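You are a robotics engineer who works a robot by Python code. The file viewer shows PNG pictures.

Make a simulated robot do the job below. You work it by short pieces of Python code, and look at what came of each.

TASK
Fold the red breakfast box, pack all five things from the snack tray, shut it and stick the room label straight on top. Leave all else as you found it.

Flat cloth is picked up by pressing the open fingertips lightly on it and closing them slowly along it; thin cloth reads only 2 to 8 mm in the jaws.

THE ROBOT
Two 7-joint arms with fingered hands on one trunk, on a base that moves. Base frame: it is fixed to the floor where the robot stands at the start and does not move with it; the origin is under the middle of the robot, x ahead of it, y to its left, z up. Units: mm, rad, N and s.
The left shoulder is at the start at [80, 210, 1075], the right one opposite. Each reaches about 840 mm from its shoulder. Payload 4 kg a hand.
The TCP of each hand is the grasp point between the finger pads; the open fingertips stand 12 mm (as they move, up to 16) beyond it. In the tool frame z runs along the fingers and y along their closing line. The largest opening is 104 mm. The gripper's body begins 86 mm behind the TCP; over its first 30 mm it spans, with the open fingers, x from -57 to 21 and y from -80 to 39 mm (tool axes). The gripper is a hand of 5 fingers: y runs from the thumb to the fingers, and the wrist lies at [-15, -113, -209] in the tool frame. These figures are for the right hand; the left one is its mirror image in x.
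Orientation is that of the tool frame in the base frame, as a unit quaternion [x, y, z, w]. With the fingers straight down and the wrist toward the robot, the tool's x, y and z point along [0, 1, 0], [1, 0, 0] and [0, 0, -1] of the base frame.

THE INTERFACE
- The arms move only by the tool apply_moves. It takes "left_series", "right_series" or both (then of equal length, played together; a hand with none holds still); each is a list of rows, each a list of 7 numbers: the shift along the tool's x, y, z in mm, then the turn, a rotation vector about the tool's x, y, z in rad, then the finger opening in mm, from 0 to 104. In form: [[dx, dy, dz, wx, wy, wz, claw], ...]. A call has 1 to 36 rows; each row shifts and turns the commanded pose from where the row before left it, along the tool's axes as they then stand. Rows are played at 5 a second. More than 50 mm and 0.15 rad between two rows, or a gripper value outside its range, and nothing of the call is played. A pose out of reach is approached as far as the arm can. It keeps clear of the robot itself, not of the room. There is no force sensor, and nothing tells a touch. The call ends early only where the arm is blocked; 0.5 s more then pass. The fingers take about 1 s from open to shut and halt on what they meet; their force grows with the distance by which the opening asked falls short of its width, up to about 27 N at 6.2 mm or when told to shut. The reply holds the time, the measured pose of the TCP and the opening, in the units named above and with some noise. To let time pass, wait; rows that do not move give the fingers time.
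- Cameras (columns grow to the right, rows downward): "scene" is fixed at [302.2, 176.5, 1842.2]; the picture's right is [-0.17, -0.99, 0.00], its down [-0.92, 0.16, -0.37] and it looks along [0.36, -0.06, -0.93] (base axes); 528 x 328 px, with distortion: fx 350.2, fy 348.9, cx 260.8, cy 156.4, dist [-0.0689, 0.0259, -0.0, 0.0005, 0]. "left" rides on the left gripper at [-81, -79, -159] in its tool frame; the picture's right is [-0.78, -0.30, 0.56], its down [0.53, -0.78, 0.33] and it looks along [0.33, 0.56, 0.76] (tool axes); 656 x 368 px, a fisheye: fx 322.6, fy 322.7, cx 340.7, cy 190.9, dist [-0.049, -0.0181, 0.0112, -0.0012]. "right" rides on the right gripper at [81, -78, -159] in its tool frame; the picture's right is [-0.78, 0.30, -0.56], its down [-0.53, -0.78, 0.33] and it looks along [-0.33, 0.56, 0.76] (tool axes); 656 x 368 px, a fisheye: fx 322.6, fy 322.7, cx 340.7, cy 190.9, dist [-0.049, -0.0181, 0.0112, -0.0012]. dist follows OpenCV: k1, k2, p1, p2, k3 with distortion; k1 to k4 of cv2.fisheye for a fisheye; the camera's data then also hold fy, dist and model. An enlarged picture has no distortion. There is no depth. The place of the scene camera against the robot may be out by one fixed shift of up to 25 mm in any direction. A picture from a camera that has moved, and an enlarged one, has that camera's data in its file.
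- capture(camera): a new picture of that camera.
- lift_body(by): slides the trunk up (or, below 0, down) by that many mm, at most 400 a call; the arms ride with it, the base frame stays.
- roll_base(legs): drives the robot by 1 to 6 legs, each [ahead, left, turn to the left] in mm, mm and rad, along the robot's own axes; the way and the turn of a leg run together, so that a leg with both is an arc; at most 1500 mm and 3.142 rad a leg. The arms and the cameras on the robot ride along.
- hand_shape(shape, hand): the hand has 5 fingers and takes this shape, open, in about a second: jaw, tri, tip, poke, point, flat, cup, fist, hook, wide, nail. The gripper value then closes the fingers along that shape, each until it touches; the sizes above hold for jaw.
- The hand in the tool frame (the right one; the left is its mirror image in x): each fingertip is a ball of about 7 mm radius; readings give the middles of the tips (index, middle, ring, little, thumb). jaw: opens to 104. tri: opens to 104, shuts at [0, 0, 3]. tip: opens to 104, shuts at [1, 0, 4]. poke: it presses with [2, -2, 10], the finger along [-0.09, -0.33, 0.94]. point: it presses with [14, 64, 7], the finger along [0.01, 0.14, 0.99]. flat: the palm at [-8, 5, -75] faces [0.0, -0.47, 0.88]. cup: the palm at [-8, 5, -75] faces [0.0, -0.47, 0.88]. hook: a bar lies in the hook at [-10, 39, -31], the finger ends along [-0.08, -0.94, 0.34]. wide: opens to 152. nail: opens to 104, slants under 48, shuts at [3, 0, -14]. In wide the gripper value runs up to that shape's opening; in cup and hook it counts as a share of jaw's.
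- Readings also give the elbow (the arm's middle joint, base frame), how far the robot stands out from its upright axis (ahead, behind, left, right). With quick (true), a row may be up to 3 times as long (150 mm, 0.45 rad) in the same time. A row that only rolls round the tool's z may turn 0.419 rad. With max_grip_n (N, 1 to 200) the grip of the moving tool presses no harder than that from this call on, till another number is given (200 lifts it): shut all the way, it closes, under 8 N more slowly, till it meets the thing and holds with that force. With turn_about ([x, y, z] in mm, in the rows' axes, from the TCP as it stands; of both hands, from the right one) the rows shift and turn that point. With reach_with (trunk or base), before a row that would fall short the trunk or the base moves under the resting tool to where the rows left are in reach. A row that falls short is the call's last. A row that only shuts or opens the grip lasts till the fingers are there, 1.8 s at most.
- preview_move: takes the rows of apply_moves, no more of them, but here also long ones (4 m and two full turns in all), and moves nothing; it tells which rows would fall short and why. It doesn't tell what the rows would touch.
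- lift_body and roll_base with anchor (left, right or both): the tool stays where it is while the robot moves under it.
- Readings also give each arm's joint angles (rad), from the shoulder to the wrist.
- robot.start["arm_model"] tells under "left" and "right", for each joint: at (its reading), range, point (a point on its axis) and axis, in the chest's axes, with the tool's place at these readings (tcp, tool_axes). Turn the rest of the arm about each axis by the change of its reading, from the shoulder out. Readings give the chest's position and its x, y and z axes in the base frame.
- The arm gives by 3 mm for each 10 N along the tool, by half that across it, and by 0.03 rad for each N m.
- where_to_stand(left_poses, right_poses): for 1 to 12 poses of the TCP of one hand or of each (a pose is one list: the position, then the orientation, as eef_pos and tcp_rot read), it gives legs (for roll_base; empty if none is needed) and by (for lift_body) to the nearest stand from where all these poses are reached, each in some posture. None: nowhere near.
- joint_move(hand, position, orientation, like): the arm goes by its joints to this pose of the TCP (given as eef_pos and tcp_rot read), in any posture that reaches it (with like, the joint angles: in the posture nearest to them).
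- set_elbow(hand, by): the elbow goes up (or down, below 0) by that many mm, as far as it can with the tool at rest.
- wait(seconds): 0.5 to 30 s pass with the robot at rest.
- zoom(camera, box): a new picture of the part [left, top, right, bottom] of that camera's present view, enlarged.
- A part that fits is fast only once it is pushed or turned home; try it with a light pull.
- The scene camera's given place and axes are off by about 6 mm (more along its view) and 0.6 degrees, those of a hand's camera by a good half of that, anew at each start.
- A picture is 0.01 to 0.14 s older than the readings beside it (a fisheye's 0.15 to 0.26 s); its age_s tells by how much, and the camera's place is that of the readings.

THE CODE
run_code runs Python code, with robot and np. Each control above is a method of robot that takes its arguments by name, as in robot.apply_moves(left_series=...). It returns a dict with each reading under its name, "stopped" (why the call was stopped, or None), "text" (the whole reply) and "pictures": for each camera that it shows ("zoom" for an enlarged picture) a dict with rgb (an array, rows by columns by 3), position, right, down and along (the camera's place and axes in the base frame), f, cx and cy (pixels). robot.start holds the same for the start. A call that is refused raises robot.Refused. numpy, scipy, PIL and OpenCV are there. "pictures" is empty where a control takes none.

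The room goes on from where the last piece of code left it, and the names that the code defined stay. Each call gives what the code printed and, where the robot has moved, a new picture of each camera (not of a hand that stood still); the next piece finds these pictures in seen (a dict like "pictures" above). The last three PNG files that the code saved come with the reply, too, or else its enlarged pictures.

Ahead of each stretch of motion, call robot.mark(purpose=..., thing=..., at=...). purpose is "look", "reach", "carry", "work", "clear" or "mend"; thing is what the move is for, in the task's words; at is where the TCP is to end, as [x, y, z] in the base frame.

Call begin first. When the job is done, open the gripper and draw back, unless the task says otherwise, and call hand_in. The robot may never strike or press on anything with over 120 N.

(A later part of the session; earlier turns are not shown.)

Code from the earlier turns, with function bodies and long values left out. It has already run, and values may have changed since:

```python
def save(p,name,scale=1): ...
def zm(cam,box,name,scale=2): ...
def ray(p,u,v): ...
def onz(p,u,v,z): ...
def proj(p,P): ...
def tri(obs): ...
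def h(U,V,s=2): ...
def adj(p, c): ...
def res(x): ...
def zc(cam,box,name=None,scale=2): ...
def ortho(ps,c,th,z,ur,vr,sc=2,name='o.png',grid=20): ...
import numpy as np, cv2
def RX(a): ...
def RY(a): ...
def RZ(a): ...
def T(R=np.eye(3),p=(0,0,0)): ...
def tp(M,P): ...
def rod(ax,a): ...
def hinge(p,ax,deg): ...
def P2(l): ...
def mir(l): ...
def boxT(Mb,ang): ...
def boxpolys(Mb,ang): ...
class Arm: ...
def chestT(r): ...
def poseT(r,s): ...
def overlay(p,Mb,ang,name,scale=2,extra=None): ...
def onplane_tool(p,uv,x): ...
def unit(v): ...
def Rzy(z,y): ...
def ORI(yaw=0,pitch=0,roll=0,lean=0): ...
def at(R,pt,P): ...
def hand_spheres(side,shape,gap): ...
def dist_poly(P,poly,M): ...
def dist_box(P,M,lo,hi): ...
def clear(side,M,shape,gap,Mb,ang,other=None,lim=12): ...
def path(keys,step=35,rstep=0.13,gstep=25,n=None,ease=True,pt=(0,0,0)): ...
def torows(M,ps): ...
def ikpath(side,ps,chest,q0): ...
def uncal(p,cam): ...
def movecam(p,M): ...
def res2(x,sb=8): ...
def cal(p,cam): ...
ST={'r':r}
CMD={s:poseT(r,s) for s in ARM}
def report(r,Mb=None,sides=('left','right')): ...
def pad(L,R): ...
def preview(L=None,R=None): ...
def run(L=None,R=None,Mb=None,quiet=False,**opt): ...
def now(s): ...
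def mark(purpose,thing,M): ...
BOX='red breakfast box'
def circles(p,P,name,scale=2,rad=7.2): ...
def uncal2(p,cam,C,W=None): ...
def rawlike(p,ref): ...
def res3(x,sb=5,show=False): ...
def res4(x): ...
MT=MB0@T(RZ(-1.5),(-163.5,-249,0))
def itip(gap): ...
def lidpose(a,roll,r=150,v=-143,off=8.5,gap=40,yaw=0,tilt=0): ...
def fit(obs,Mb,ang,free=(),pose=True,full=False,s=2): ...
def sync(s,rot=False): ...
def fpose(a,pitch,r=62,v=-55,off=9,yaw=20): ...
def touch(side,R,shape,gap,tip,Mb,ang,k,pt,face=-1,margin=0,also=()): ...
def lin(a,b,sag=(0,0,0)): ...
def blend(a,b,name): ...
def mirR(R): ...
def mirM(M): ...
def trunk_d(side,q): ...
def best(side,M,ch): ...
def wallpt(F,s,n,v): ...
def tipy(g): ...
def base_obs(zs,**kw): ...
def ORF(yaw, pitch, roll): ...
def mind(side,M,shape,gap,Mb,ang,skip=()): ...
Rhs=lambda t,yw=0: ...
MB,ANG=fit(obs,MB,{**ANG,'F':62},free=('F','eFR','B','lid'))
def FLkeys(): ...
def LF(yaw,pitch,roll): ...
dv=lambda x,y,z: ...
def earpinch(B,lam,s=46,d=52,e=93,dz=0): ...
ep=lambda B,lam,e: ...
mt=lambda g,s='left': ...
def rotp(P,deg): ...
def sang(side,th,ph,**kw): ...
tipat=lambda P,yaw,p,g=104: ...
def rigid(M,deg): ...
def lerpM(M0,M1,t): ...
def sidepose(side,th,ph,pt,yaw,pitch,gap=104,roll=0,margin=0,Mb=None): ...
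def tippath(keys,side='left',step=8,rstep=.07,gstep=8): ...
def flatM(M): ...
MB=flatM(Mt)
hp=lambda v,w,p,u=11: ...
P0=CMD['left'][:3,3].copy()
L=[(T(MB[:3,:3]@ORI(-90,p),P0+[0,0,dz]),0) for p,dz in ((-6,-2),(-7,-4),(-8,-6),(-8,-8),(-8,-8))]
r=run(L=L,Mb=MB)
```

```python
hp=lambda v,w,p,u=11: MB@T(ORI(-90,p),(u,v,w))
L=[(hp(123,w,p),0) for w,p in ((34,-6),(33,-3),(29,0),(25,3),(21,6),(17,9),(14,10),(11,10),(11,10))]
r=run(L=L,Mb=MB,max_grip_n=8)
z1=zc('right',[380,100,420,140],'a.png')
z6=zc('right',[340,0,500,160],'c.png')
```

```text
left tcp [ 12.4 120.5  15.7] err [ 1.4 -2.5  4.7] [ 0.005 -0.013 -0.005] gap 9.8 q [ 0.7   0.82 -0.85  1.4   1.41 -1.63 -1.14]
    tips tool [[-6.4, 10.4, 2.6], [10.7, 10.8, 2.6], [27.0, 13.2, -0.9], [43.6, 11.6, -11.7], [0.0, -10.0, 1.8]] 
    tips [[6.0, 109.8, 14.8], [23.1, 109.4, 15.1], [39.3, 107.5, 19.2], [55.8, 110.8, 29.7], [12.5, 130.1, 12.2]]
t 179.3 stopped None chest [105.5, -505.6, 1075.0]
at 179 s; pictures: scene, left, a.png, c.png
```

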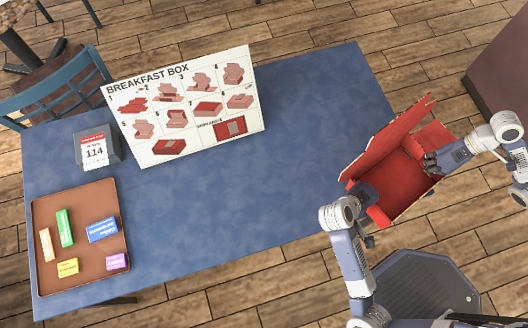

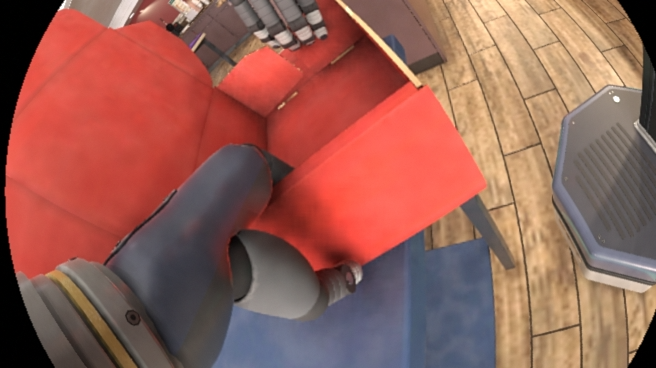

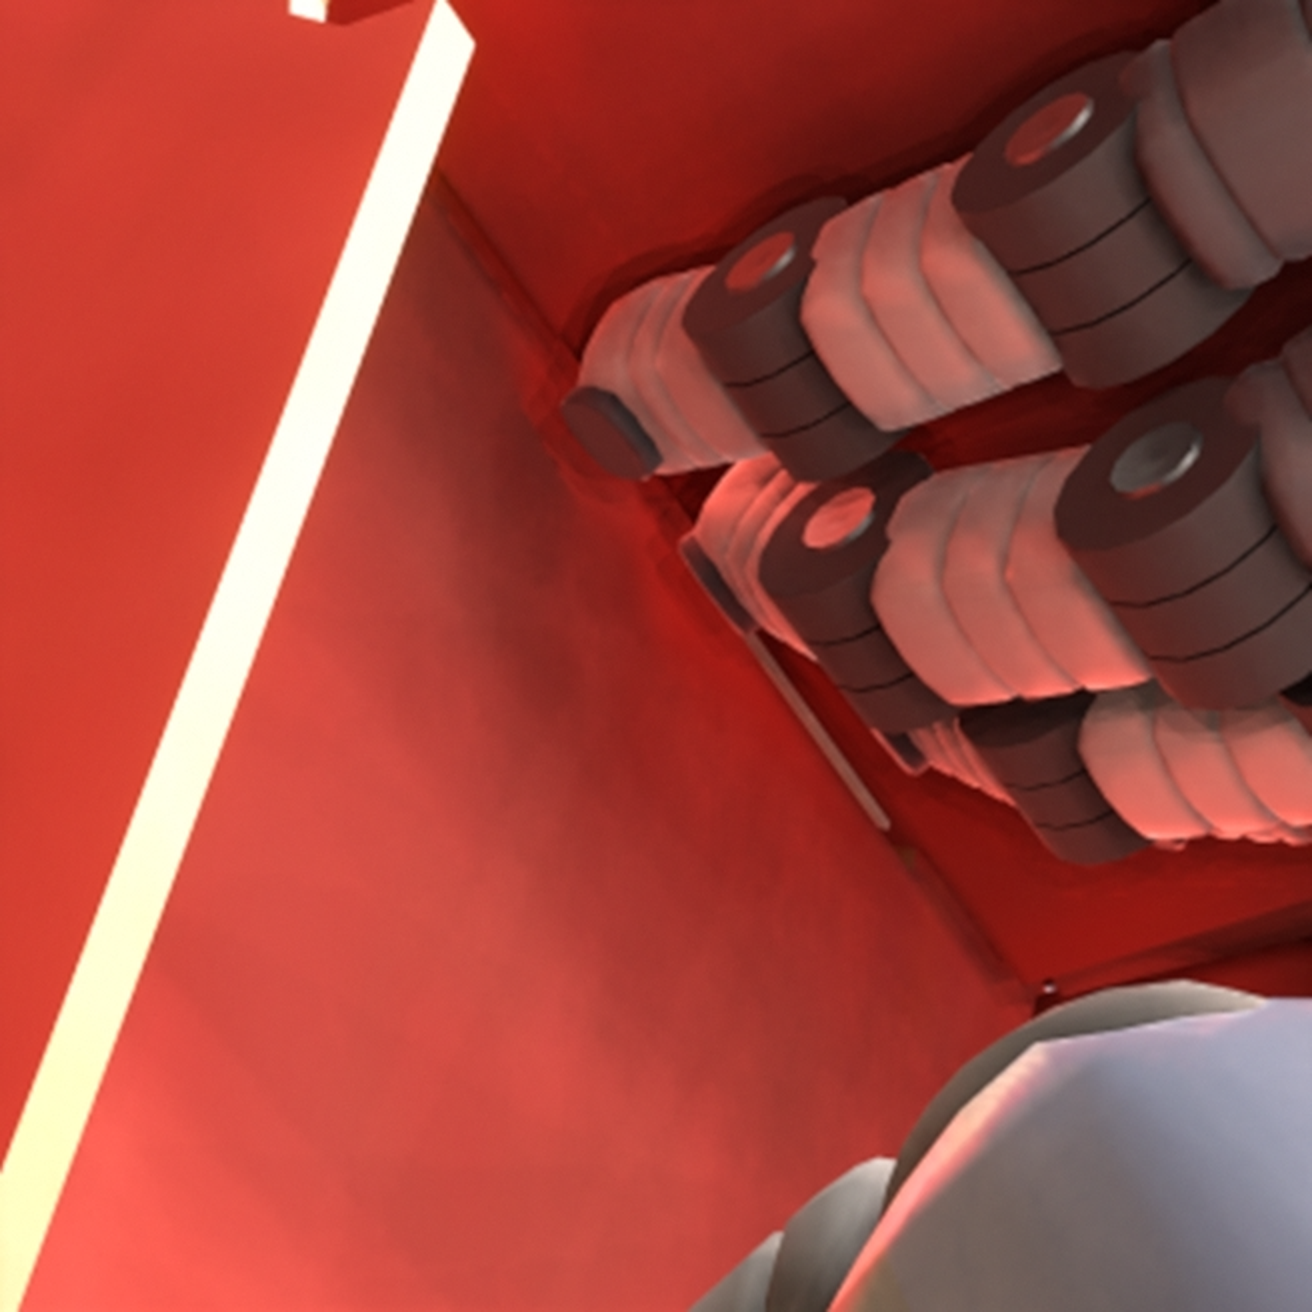

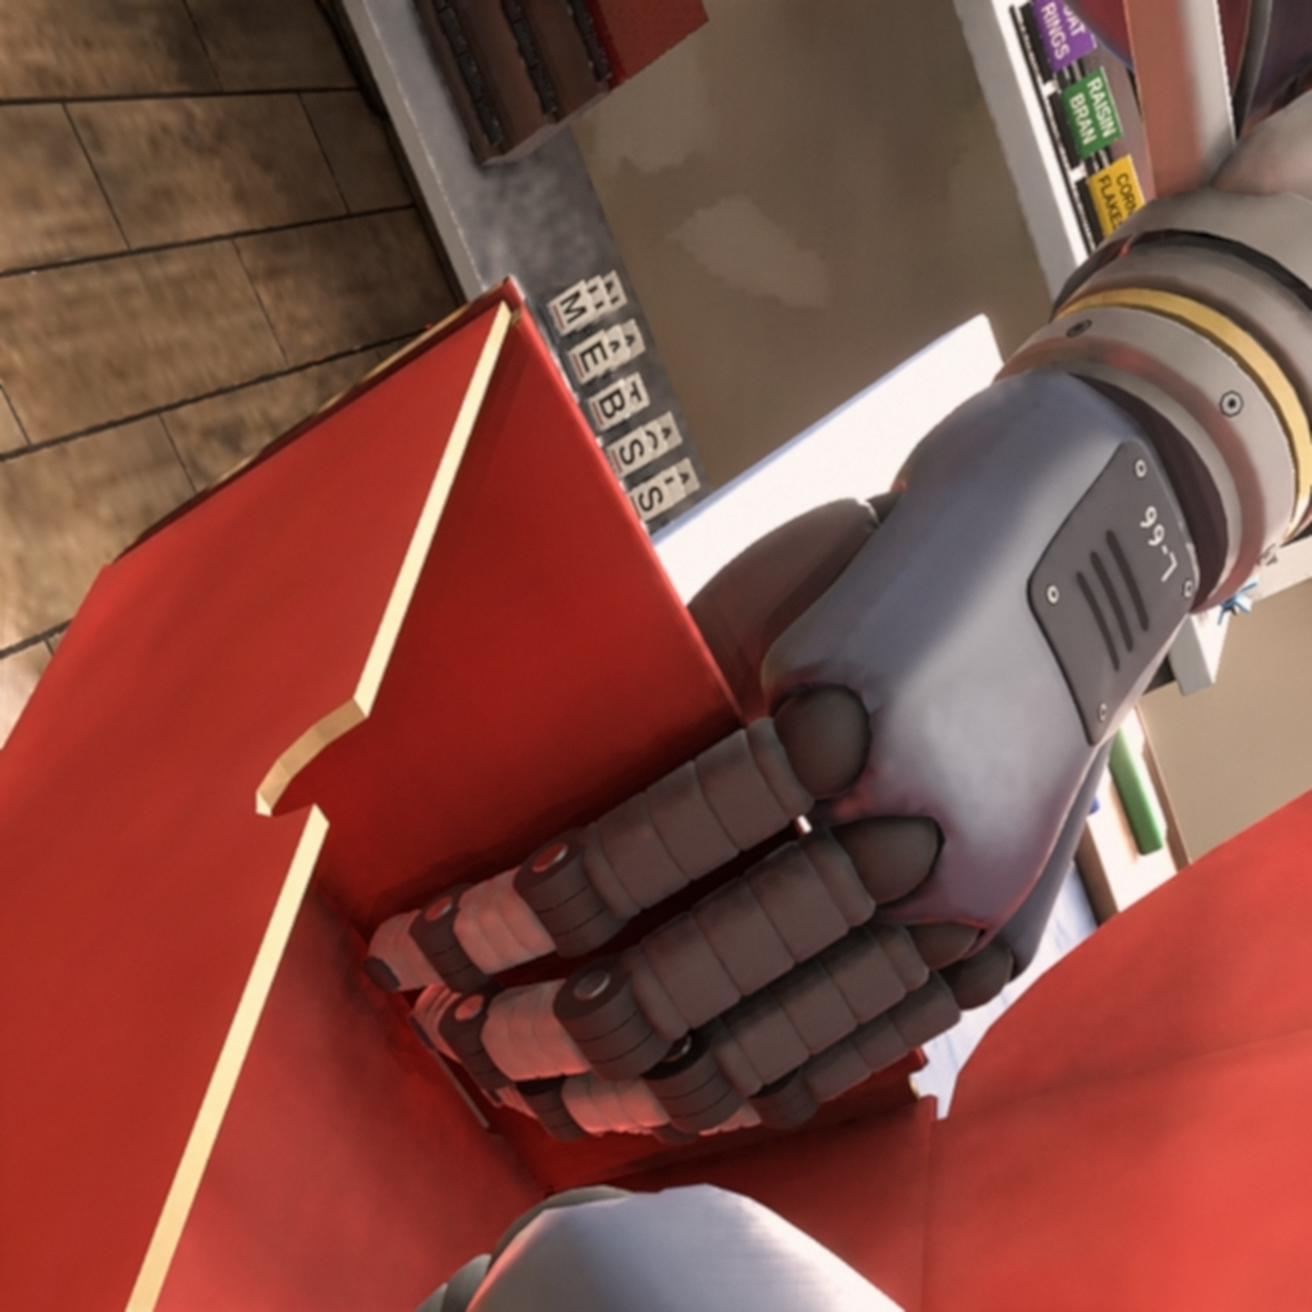

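```python
L=[(hp(123,w,10),0) for w in (9,7,5.5,5.5)]
r=run(L=L,Mb=MB)
z1=zc('right',[380,100,420,140],'a.png')
z4=zc('right',[385,5,425,45],'c.png')
z2=zc('left',[380,50,490,160],'b.png')
```

```text
left tcp [ 12.3 122.2  14.1] err [ 1.3 -0.8  8.6] [ 0.009 -0.018 -0.006] gap 10.5 q [ 0.7   0.82 -0.86  1.4   1.4  -1.62 -1.14]
    tips tool [[-6.4, 10.5, 2.6], [10.7, 10.8, 2.6], [27.3, 13.8, -1.1], [43.1, 12.5, -12.6], [0.0, -10.0, 1.8]] 
    tips [[5.8, 111.4, 13.1], [22.9, 111.0, 13.5], [39.4, 108.6, 17.9], [55.0, 111.6, 29.4], [12.4, 131.7, 10.7]]
t 180.2 stopped None chest [104.2, -505.5, 1076.6]
at 180 s; pictures: scene, a.png, c.png, b.png
```

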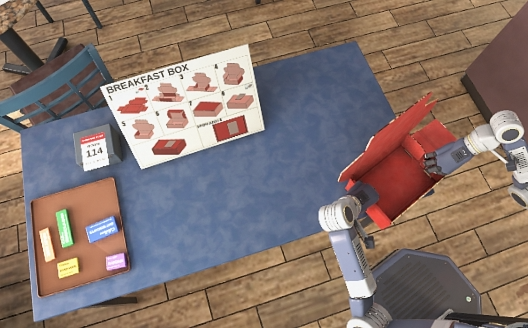

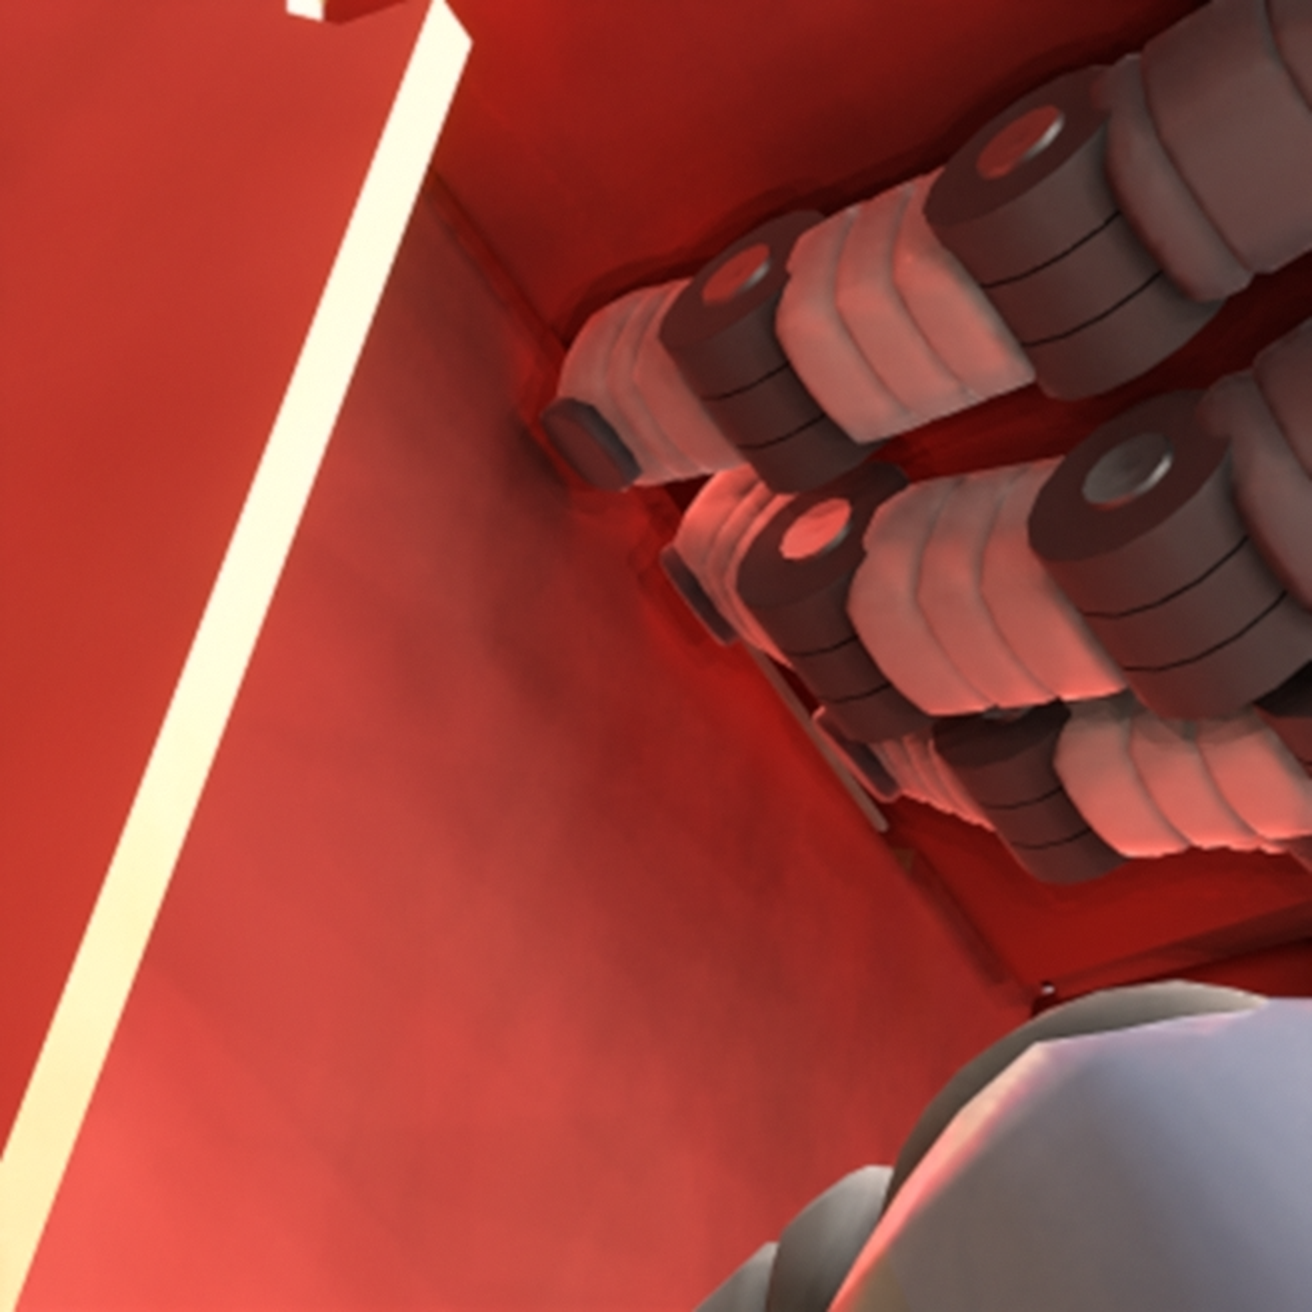

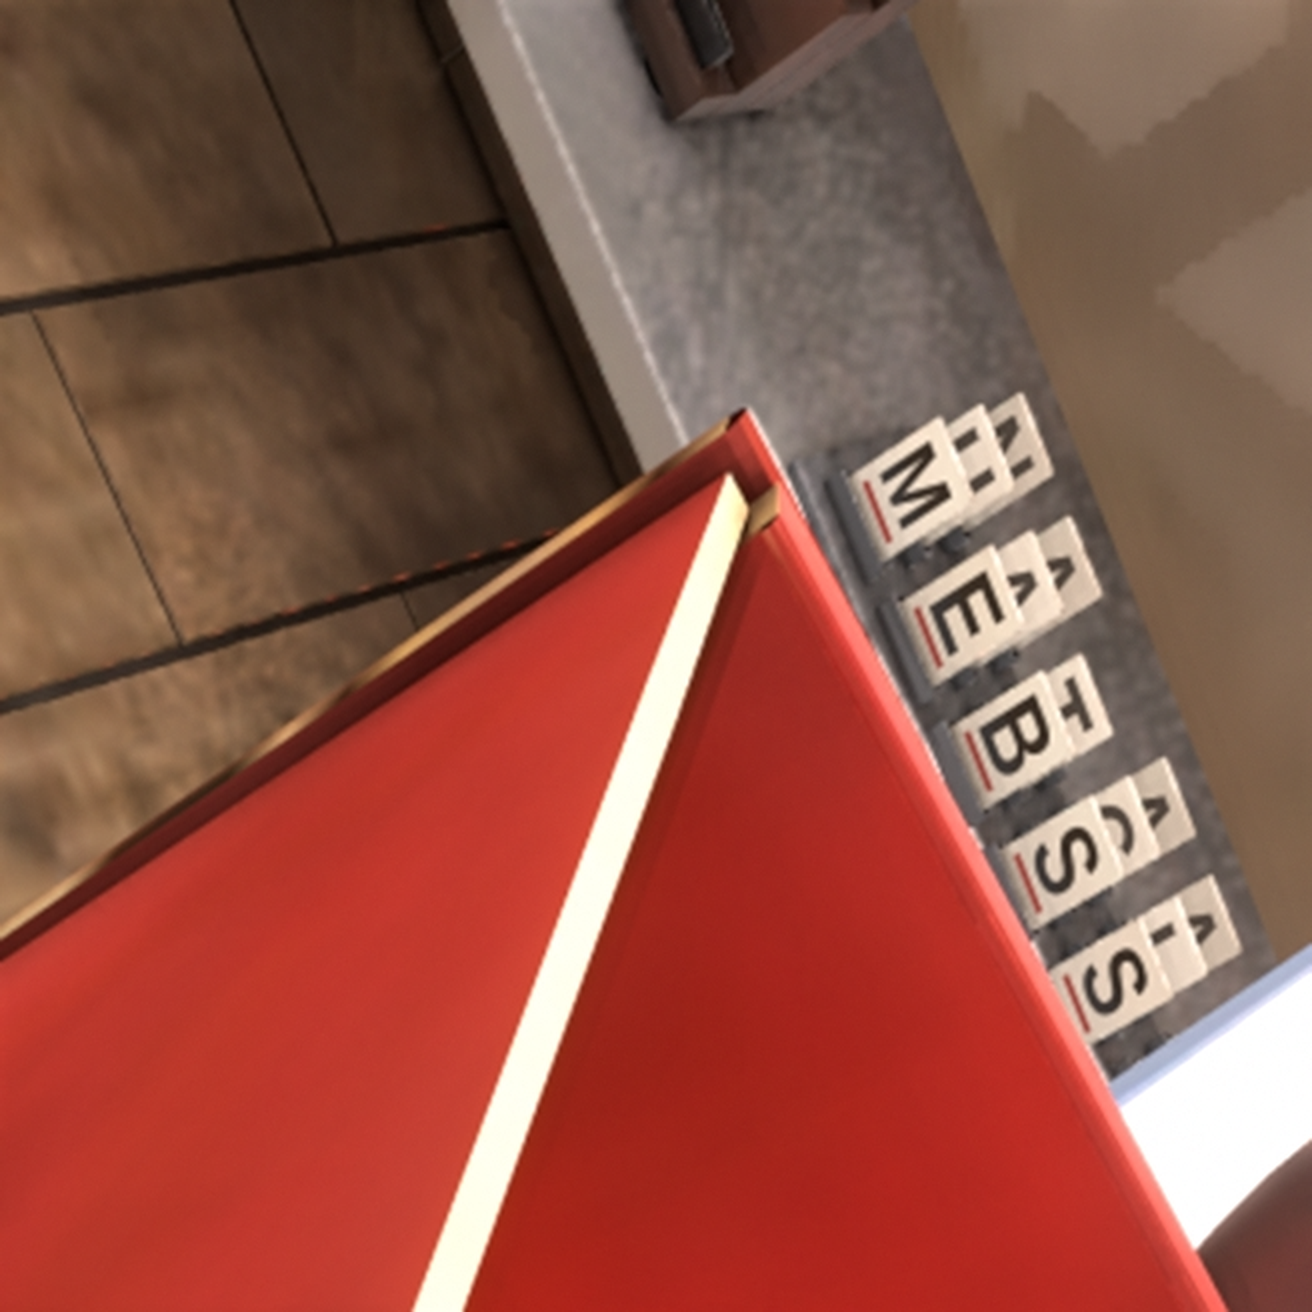

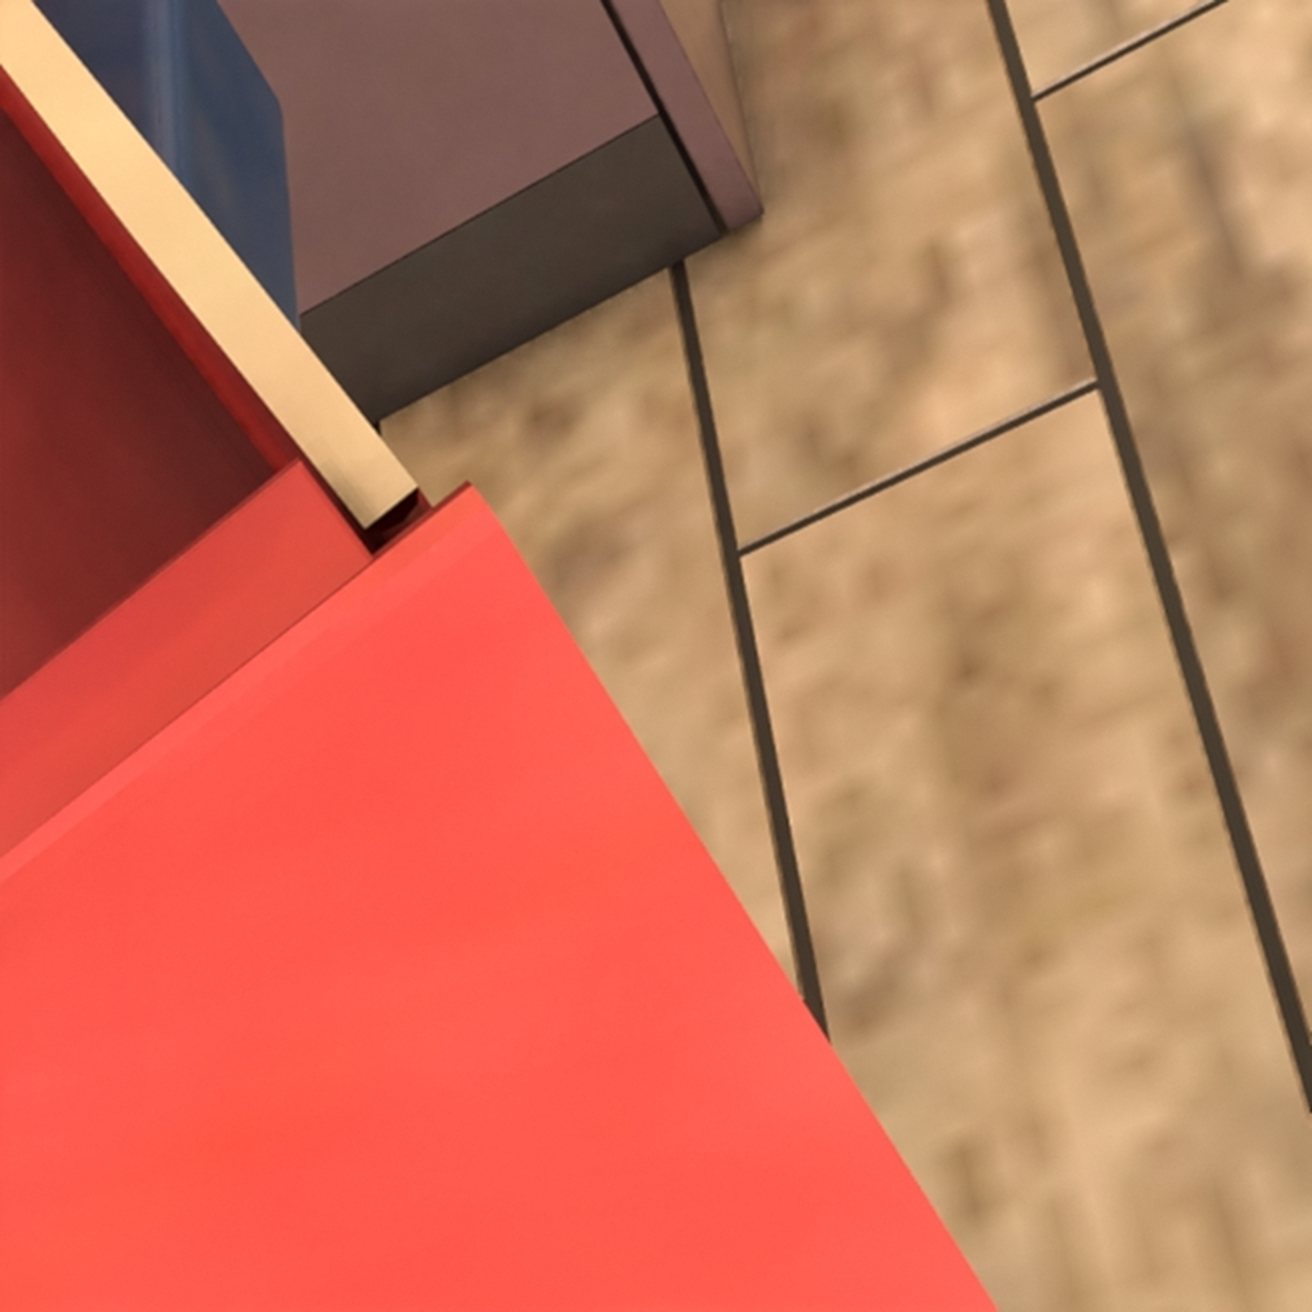

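```python
mark('clear',BOX+' (left side wall)',hp(122,40,5))
L=[(hp(122.5,10,10),0),(hp(122,15,10),14),(hp(122,20,9),26),(hp(122,30,7),34),(hp(122,40,5),34)]
r=run(L=L,Mb=MB,max_grip_n=200)
z1=zc('right',[380,100,420,140],'a.png')
z6=zc('right',[340,0,500,160],'c.png')
```

```text
left tcp [ 11.8 120.4  38.9] err [ 0.8 -1.6 -1.1] [ 0.    -0.002 -0.003] gap 33.1 q [ 0.67  0.89 -0.85  1.44  1.38 -1.67 -1.02]
    tips tool [[-6.1, 22.8, 3.1], [11.5, 23.7, 4.1], [26.4, 25.0, 0.1], [43.4, 26.2, -11.2], [-0.1, -26.6, 3.2]] 
    tips [[5.6, 97.4, 37.8], [23.2, 96.4, 36.9], [38.1, 95.4, 41.0], [55.1, 95.1, 52.4], [11.8, 146.6, 33.4]]
t 181.7 stopped None chest [106.6, -504.6, 1076.2]
at 182 s; pictures: scene, left, a.png, c.png
```

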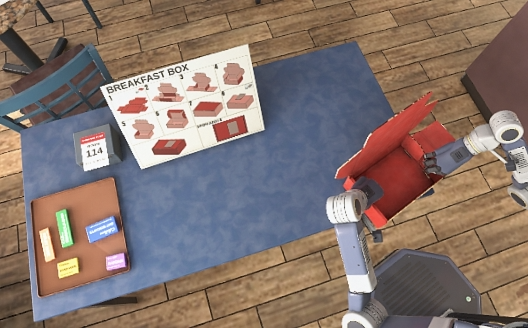

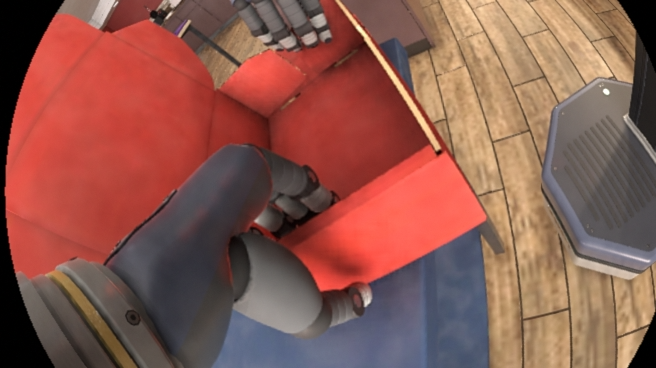

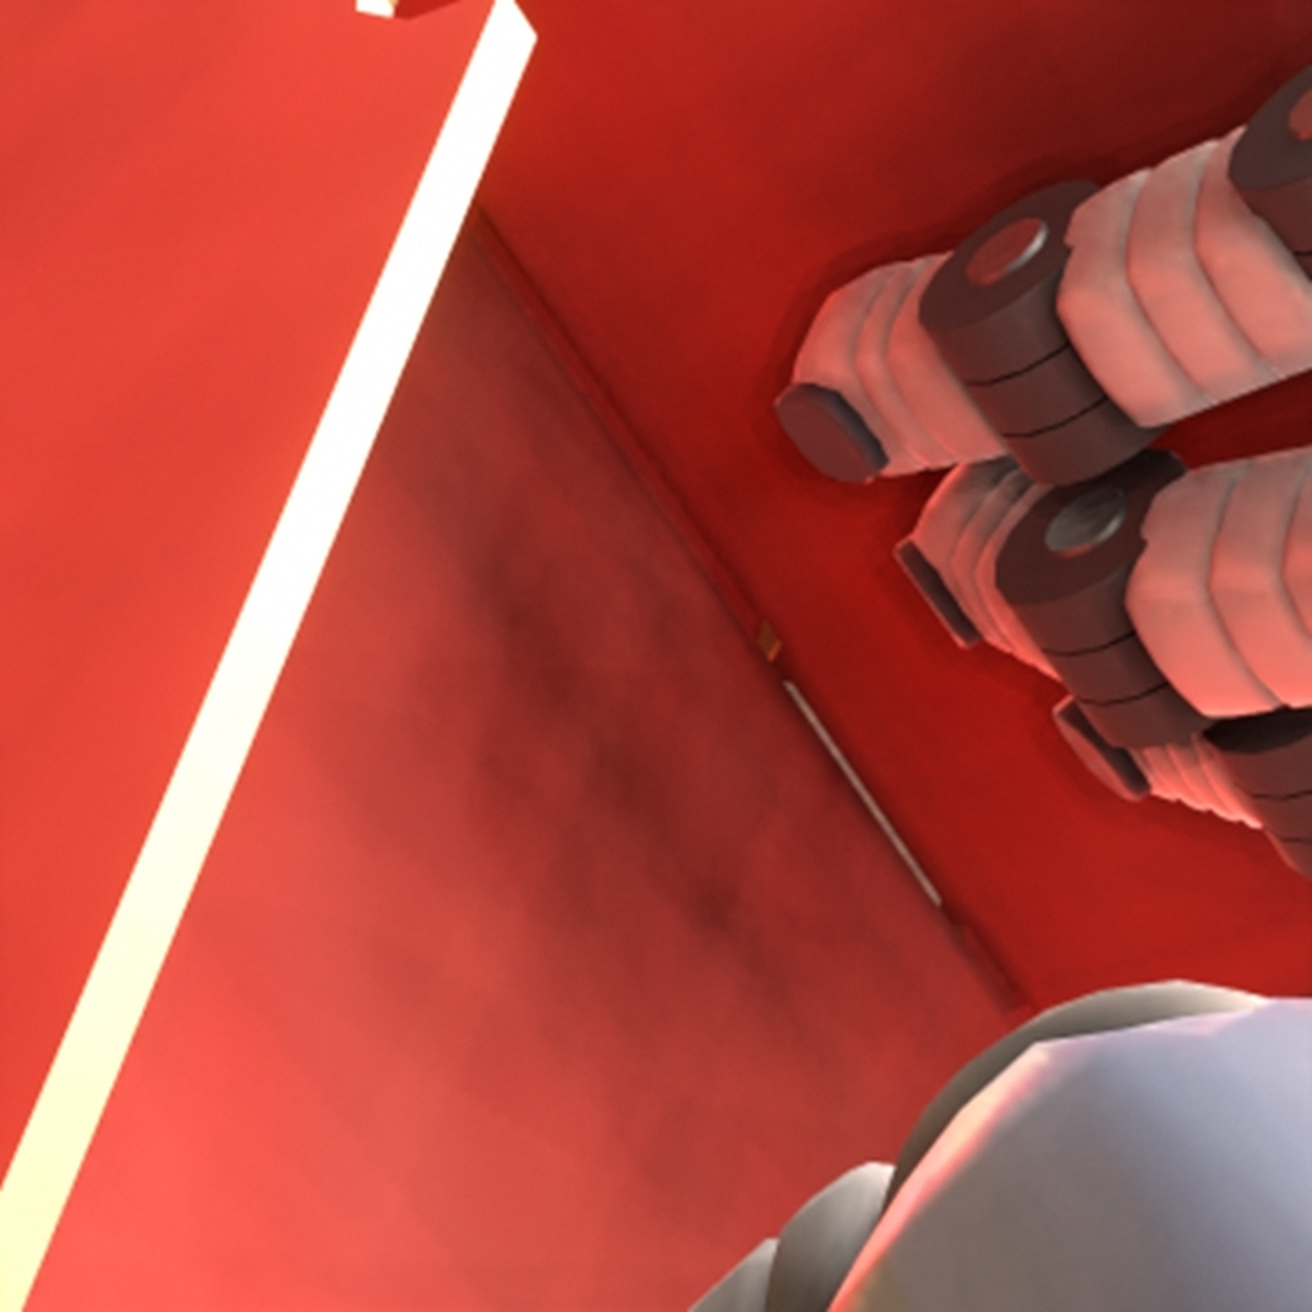

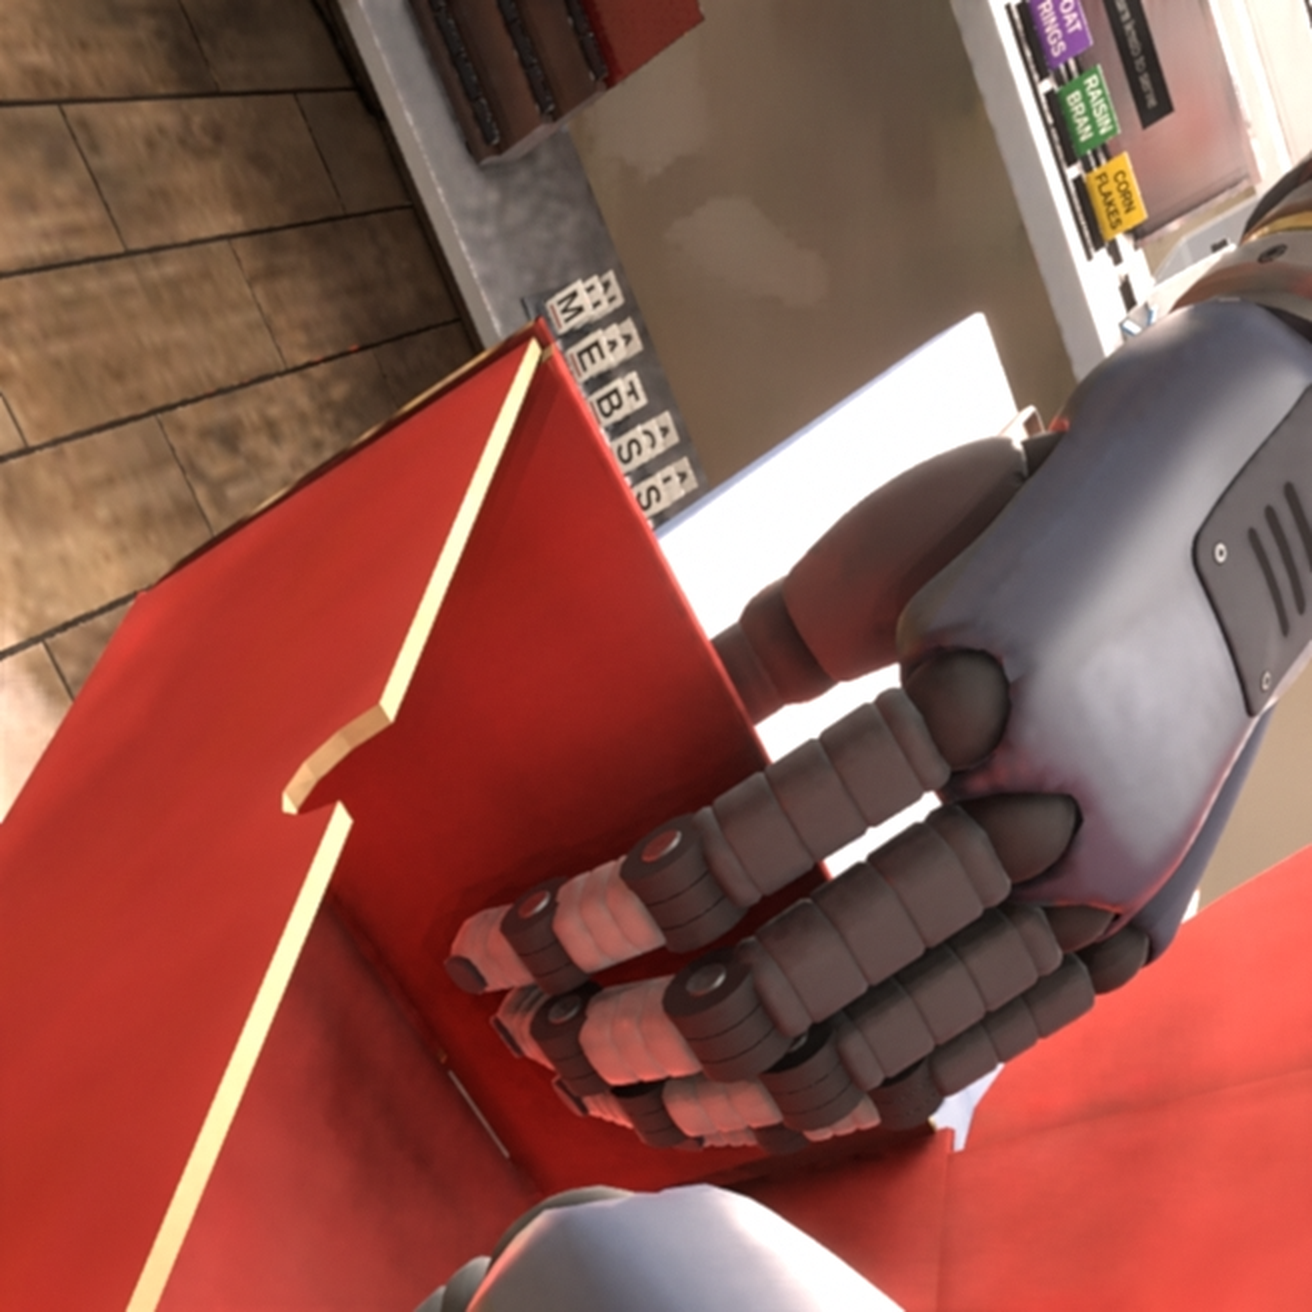

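```python
ANG.update(oL=90,sL=90,iL=90,eFL=90,eBL=90,F=89.5,B=85)
z3=zc('scene',[320,80,480,240],'c.png');overlay(z3,MB,ANG,'c.png')
z2=zc('left',[200,0,500,280],'b.png');overlay(z2,MB,ANG,'b.png')
```

```text
at 182 s; pictures: c.png, b.png
```

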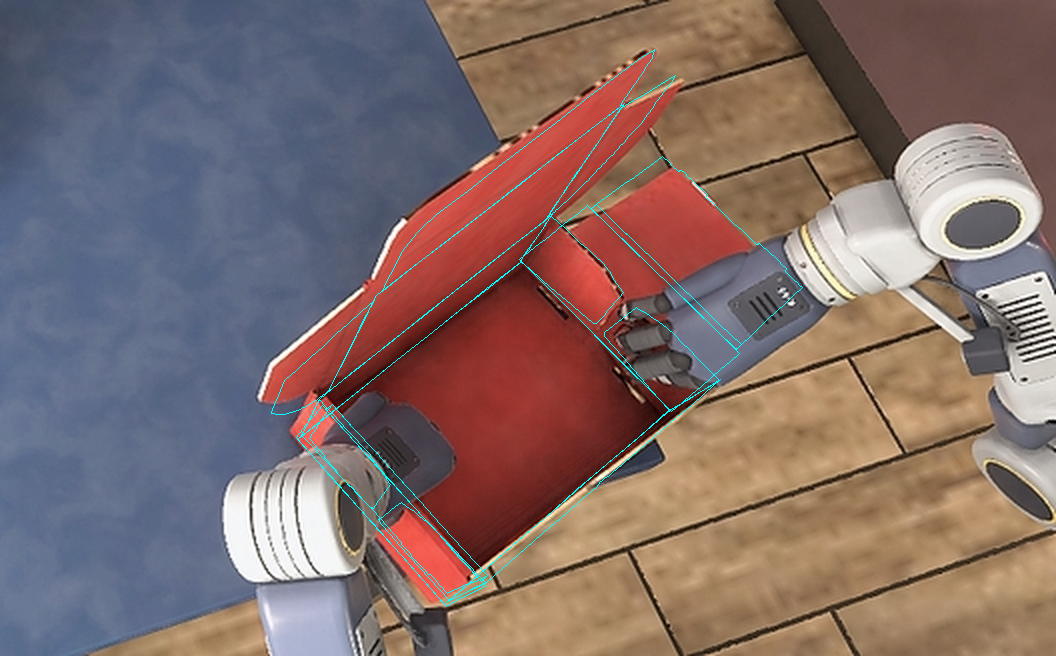

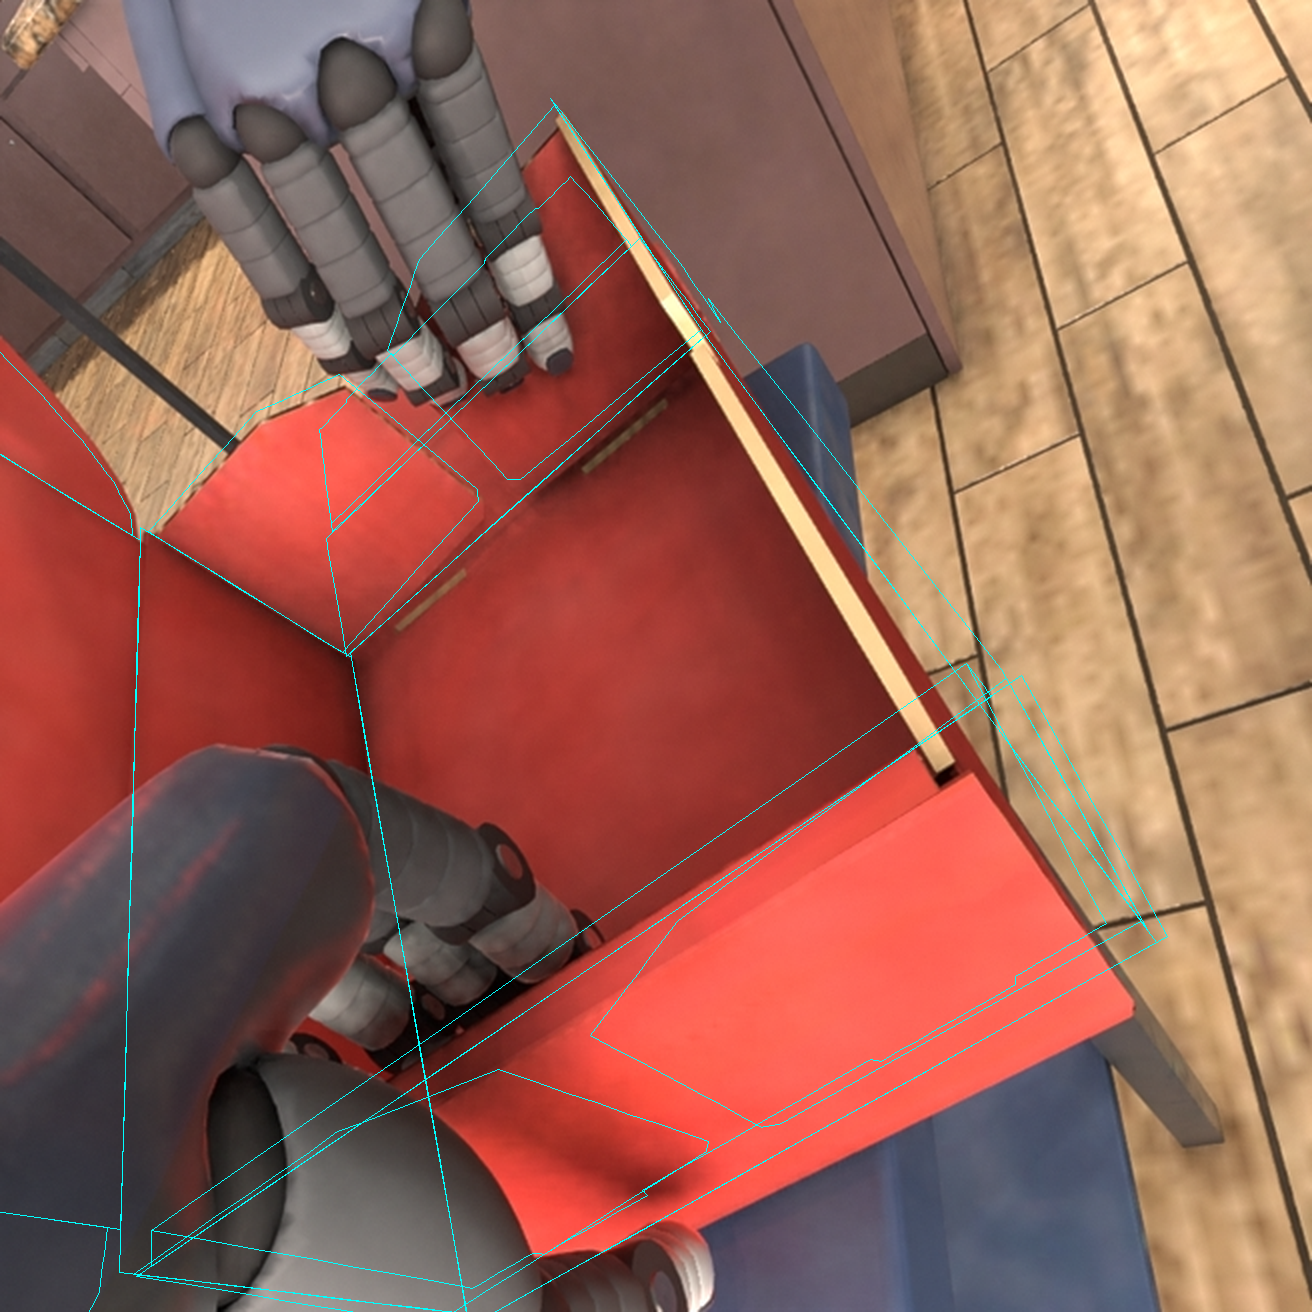

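```python
o=base_obs(z2,sRf=(430,600),sRn=(625,436),FL=(944,768),FR=(560,120),eBR1=(345,390),eBR2=(262,422))+[(z2,'base',(-83,126.5,0),(1133,1013)),(z2,'oL',(-83,207.2,0),(973,772))]
o+=base_obs(z3,sRf=(553,302),iRf=(673,166),dL2=(260,400),dR1=(683,83),FL=(472,577))
Mt,at_=fit(o,MB,ANG,free=('B','F','eBR'))
MB=flatM(Mt);Mi=np.linalg.inv(MB);ANG.update(B=at_['B'],F=at_['F'],eBR=at_['eBR'],eFR=91)
print(tp(Mi@MT,[(0,0,0),(100,0,0),(200,0,0),(0,100,0),(0,250,0)]).round(0))
def sang(side,th,ph,**kw):
    s='L' if side=='left' else 'R';s1=min(ph,92);return {**ANG,'o'+s:th,'s'+s:s1,'i'+s:ph-s1,**kw}
ch=chestT(ST['r']);print((Mi@ch)[:3,3])
LH=MB@T(ORI(-90,10),(8,122.6,11));oth=('left',LH,'jaw',9)
AS=[(0,(-20,272),-62,60),(15,(-15,272),-63,58),(30,(-10,273),-65,52),(50,(-4,274),-70,43),(70,(2,275),-76,33),(88,(6,275),-82,26)]
PA=[]
for th,pt,yaw,p in AS:
    M=sidepose('right',th,0,pt,yaw,p,82);PA.append(M);print(th,touch.part,tp(Mi@M,mt(82,'right')).round(0),best('right',M,ch),clear('right',M,'jaw',82,MB,sang('right',th,0),other=oth,lim=20))
```

```text
fit [ 4.1  4.1 -2.8] {'B': np.float64(84.9), 'F': np.float64(90.3), 'eBR': np.float64(95.0)}  res [-0.5, -2.2, -0.3, -2.3, 0.5, 0.3, -0.0, -4.7, 1.0, -0.0, -0.1, -0.0, 1.6, -0.2, 0.8, 1.3, -2.2, -0.3, -0.7, -0.9, 0.1, -0.3, 0.5, -1.4, -3.9, -0.6]
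[[-106. -102.    0.]
 [ -10. -131.    0.]
 [  86. -160.    0.]
 [ -77.   -7.    0.]
 [ -34.  137.    0.]]
[-488.33191335  -18.78980723  296.2       ]
0 m1 [ -20. -272.  -37.] 0.35 [('iR', 'm1', -0.0)]
15 m1 [ -15. -274.   13.] 0.39 [('iR', 'm1', -0.1)]
30 m1 [ -10. -264.   57.] 0.44 [('iR', 'm1', -0.1)]
50 m2 [  -4. -232.  106.] 0.51 [('iR', 'm2', -0.1)]
70 itip [   2. -188.  138.] 0.56 [('iR', 'itip', -0.2)]
88 itip [   6. -141.  150.] 0.57 [('iR', 'itip', -0.1)]
at 182 s; pictures: none, as the robot has not moved
```

```python
G=96
def tipR(P,yaw,p,g=G): return MB@at(ORI(yaw,p),mt(g,'right'),P)
PA=[sidepose('right',th,0,pt,yaw,p,G) for th,pt,yaw,p in AS]
R0=CMD['right'];print((Mi@R0)[:3,3])
pre=dv(-20,-40,-5)@PA[0]
R=[(R0,20),(dv(0,0,4)@R0,36)]+path([(dv(0,0,4)@R0,36),(dv(3,-3,58)@R0,44),(tipR((-25,-215,112),78,20),G),(tipR((-36,-322,55),64,50),G),(pre,G),(dv(0,0,-4)@PA[0],G,20)],step=42,rstep=.14,pt=mt(60,'right'))
for M,g in R: print(tp(Mi@M,mt(g,'right')).round(0),round(g),clear('right',M,'jaw',g,MB,ANG,other=oth,lim=14))
hp=lambda v,w,p,u=8: MB@T(ORI(-90,p),(u,v,w))
L=path([now('left'),(hp(122.6,19,10),30)],step=8)+[(hp(122.6,17,10),15),(hp(122.6,16,10),0),(hp(122.6,16,10),0),(hp(122.6,13,10),0),(LH,0)]
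preview(L=L,R=R)
```

```text
[ -39.86921429 -127.87233282   47.        ]
[ -29. -110.   46.] 20 [('F', 'i0', 12.3), ('eBR', 'ltip', 6.8), ('eFR', 'itip', 2.1)]
[ -29. -102.   50.] 36 [('F', 'i0', 13.1), ('eBR', 'ltip', 12.5), ('eFR', 'itip', 10.1)]
[ -29. -101.   75.] 39 [('eFR', 'itip', 11.0)]
[ -26. -101.  104.] 45 []
[ -25. -117.  105.] 59 []
[ -25. -153.  107.] 72 []
[ -25. -194.  110.] 86 []
[ -26. -224.  112.] 96 []
[ -28. -254.  107.] 96 []
[ -32. -284.   96.] 96 []
[ -34. -307.   80.] 96 []
[ -36. -321.   61.] 96 []
[ -37. -321.   32.] 96 []
[ -40. -317.  -14.] 96 [('iR', 'itip', 12.6)]
[ -40. -312.  -38.] 96 []
[ -35. -301.  -38.] 96 []
[ -26. -283.  -37.] 96 [('iR', 'm1', 9.9)]
[ -20. -272.  -37.] 96 [('iR', 'm1', 3.1)]
18 rows: every row is in reach
left fingertips at the last pose, as now bent (base frame): [[505.0, -196.0, 790.0], [521.0, -190.0, 790.0], [536.0, -183.0, 794.0], [550.0, -177.0, 806.0], [491.0, -149.0, 782.0]]
right fingertips at the last pose, as now bent (base frame): [[618.0, -564.0, 698.0], [634.0, -567.0, 699.0], [651.0, -572.0, 699.0], [666.0, -582.0, 705.0], [623.0, -572.0, 688.0]]
at 182 s; pictures: scene
```

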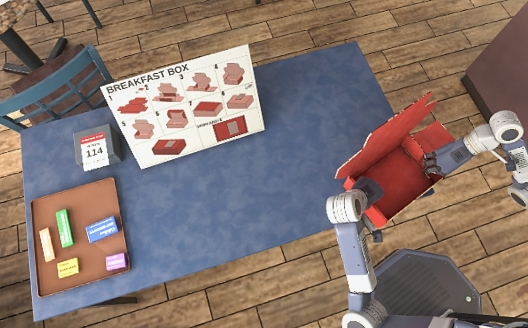

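```python
mark('reach',BOX+' (right side wall)',PA[0])
r=run(L=L,R=R[:12],Mb=MB)
z3=zc('scene',[320,70,490,240],'c.png');overlay(z3,MB,ANG,'c.png')
z2=zc('left',[200,0,500,280],'b.png');overlay(z2,MB,ANG,'b.png')
pr=cal(robot.capture(camera='right')['pictures']['right'],'right');overlay(pr,MB,ANG,'a.png')
```

```text
left tcp [  9.1 120.7  12.9] err [ 1.1 -1.9  1.9] [ 0.004 -0.004  0.001] gap 4.3 q [ 0.67  0.85 -0.83  1.32  1.43 -1.66 -1.2 ]
    tips tool [[-7.4, 7.0, 4.4], [11.9, 8.2, 2.9], [27.1, 9.4, 0.7], [40.6, 19.1, -13.1], [-1.6, -10.3, 2.2]] 
    tips [[1.8, 113.1, 9.7], [21.1, 112.2, 11.5], [36.2, 111.4, 13.9], [49.7, 104.2, 29.2], [7.6, 130.5, 9.0]]
right tcp [ -60.4 -350.3   21.7] err [ 2.2  1.9 -1.2] [ 0.013 -0.002 -0.002] gap 94.7 q [ 1.25  0.58 -0.6   1.15  1.83 -1.85 -1.52]
    tips tool [[6.1, 55.2, 4.1], [-11.4, 55.4, 3.6], [-28.8, 56.3, -0.4], [-43.7, 54.7, -17.6], [-0.2, -55.8, 3.4]] 
    tips [[-49.1, -311.9, 60.4], [-33.4, -319.5, 60.9], [-18.6, -329.1, 64.3], [-11.1, -348.1, 74.4], [-74.8, -381.4, -22.4]]
t 184.5 stopped None chest [106.0, -505.7, 1075.4]
at 185 s; pictures: scene, right, left, c.png, b.png, a.png
```

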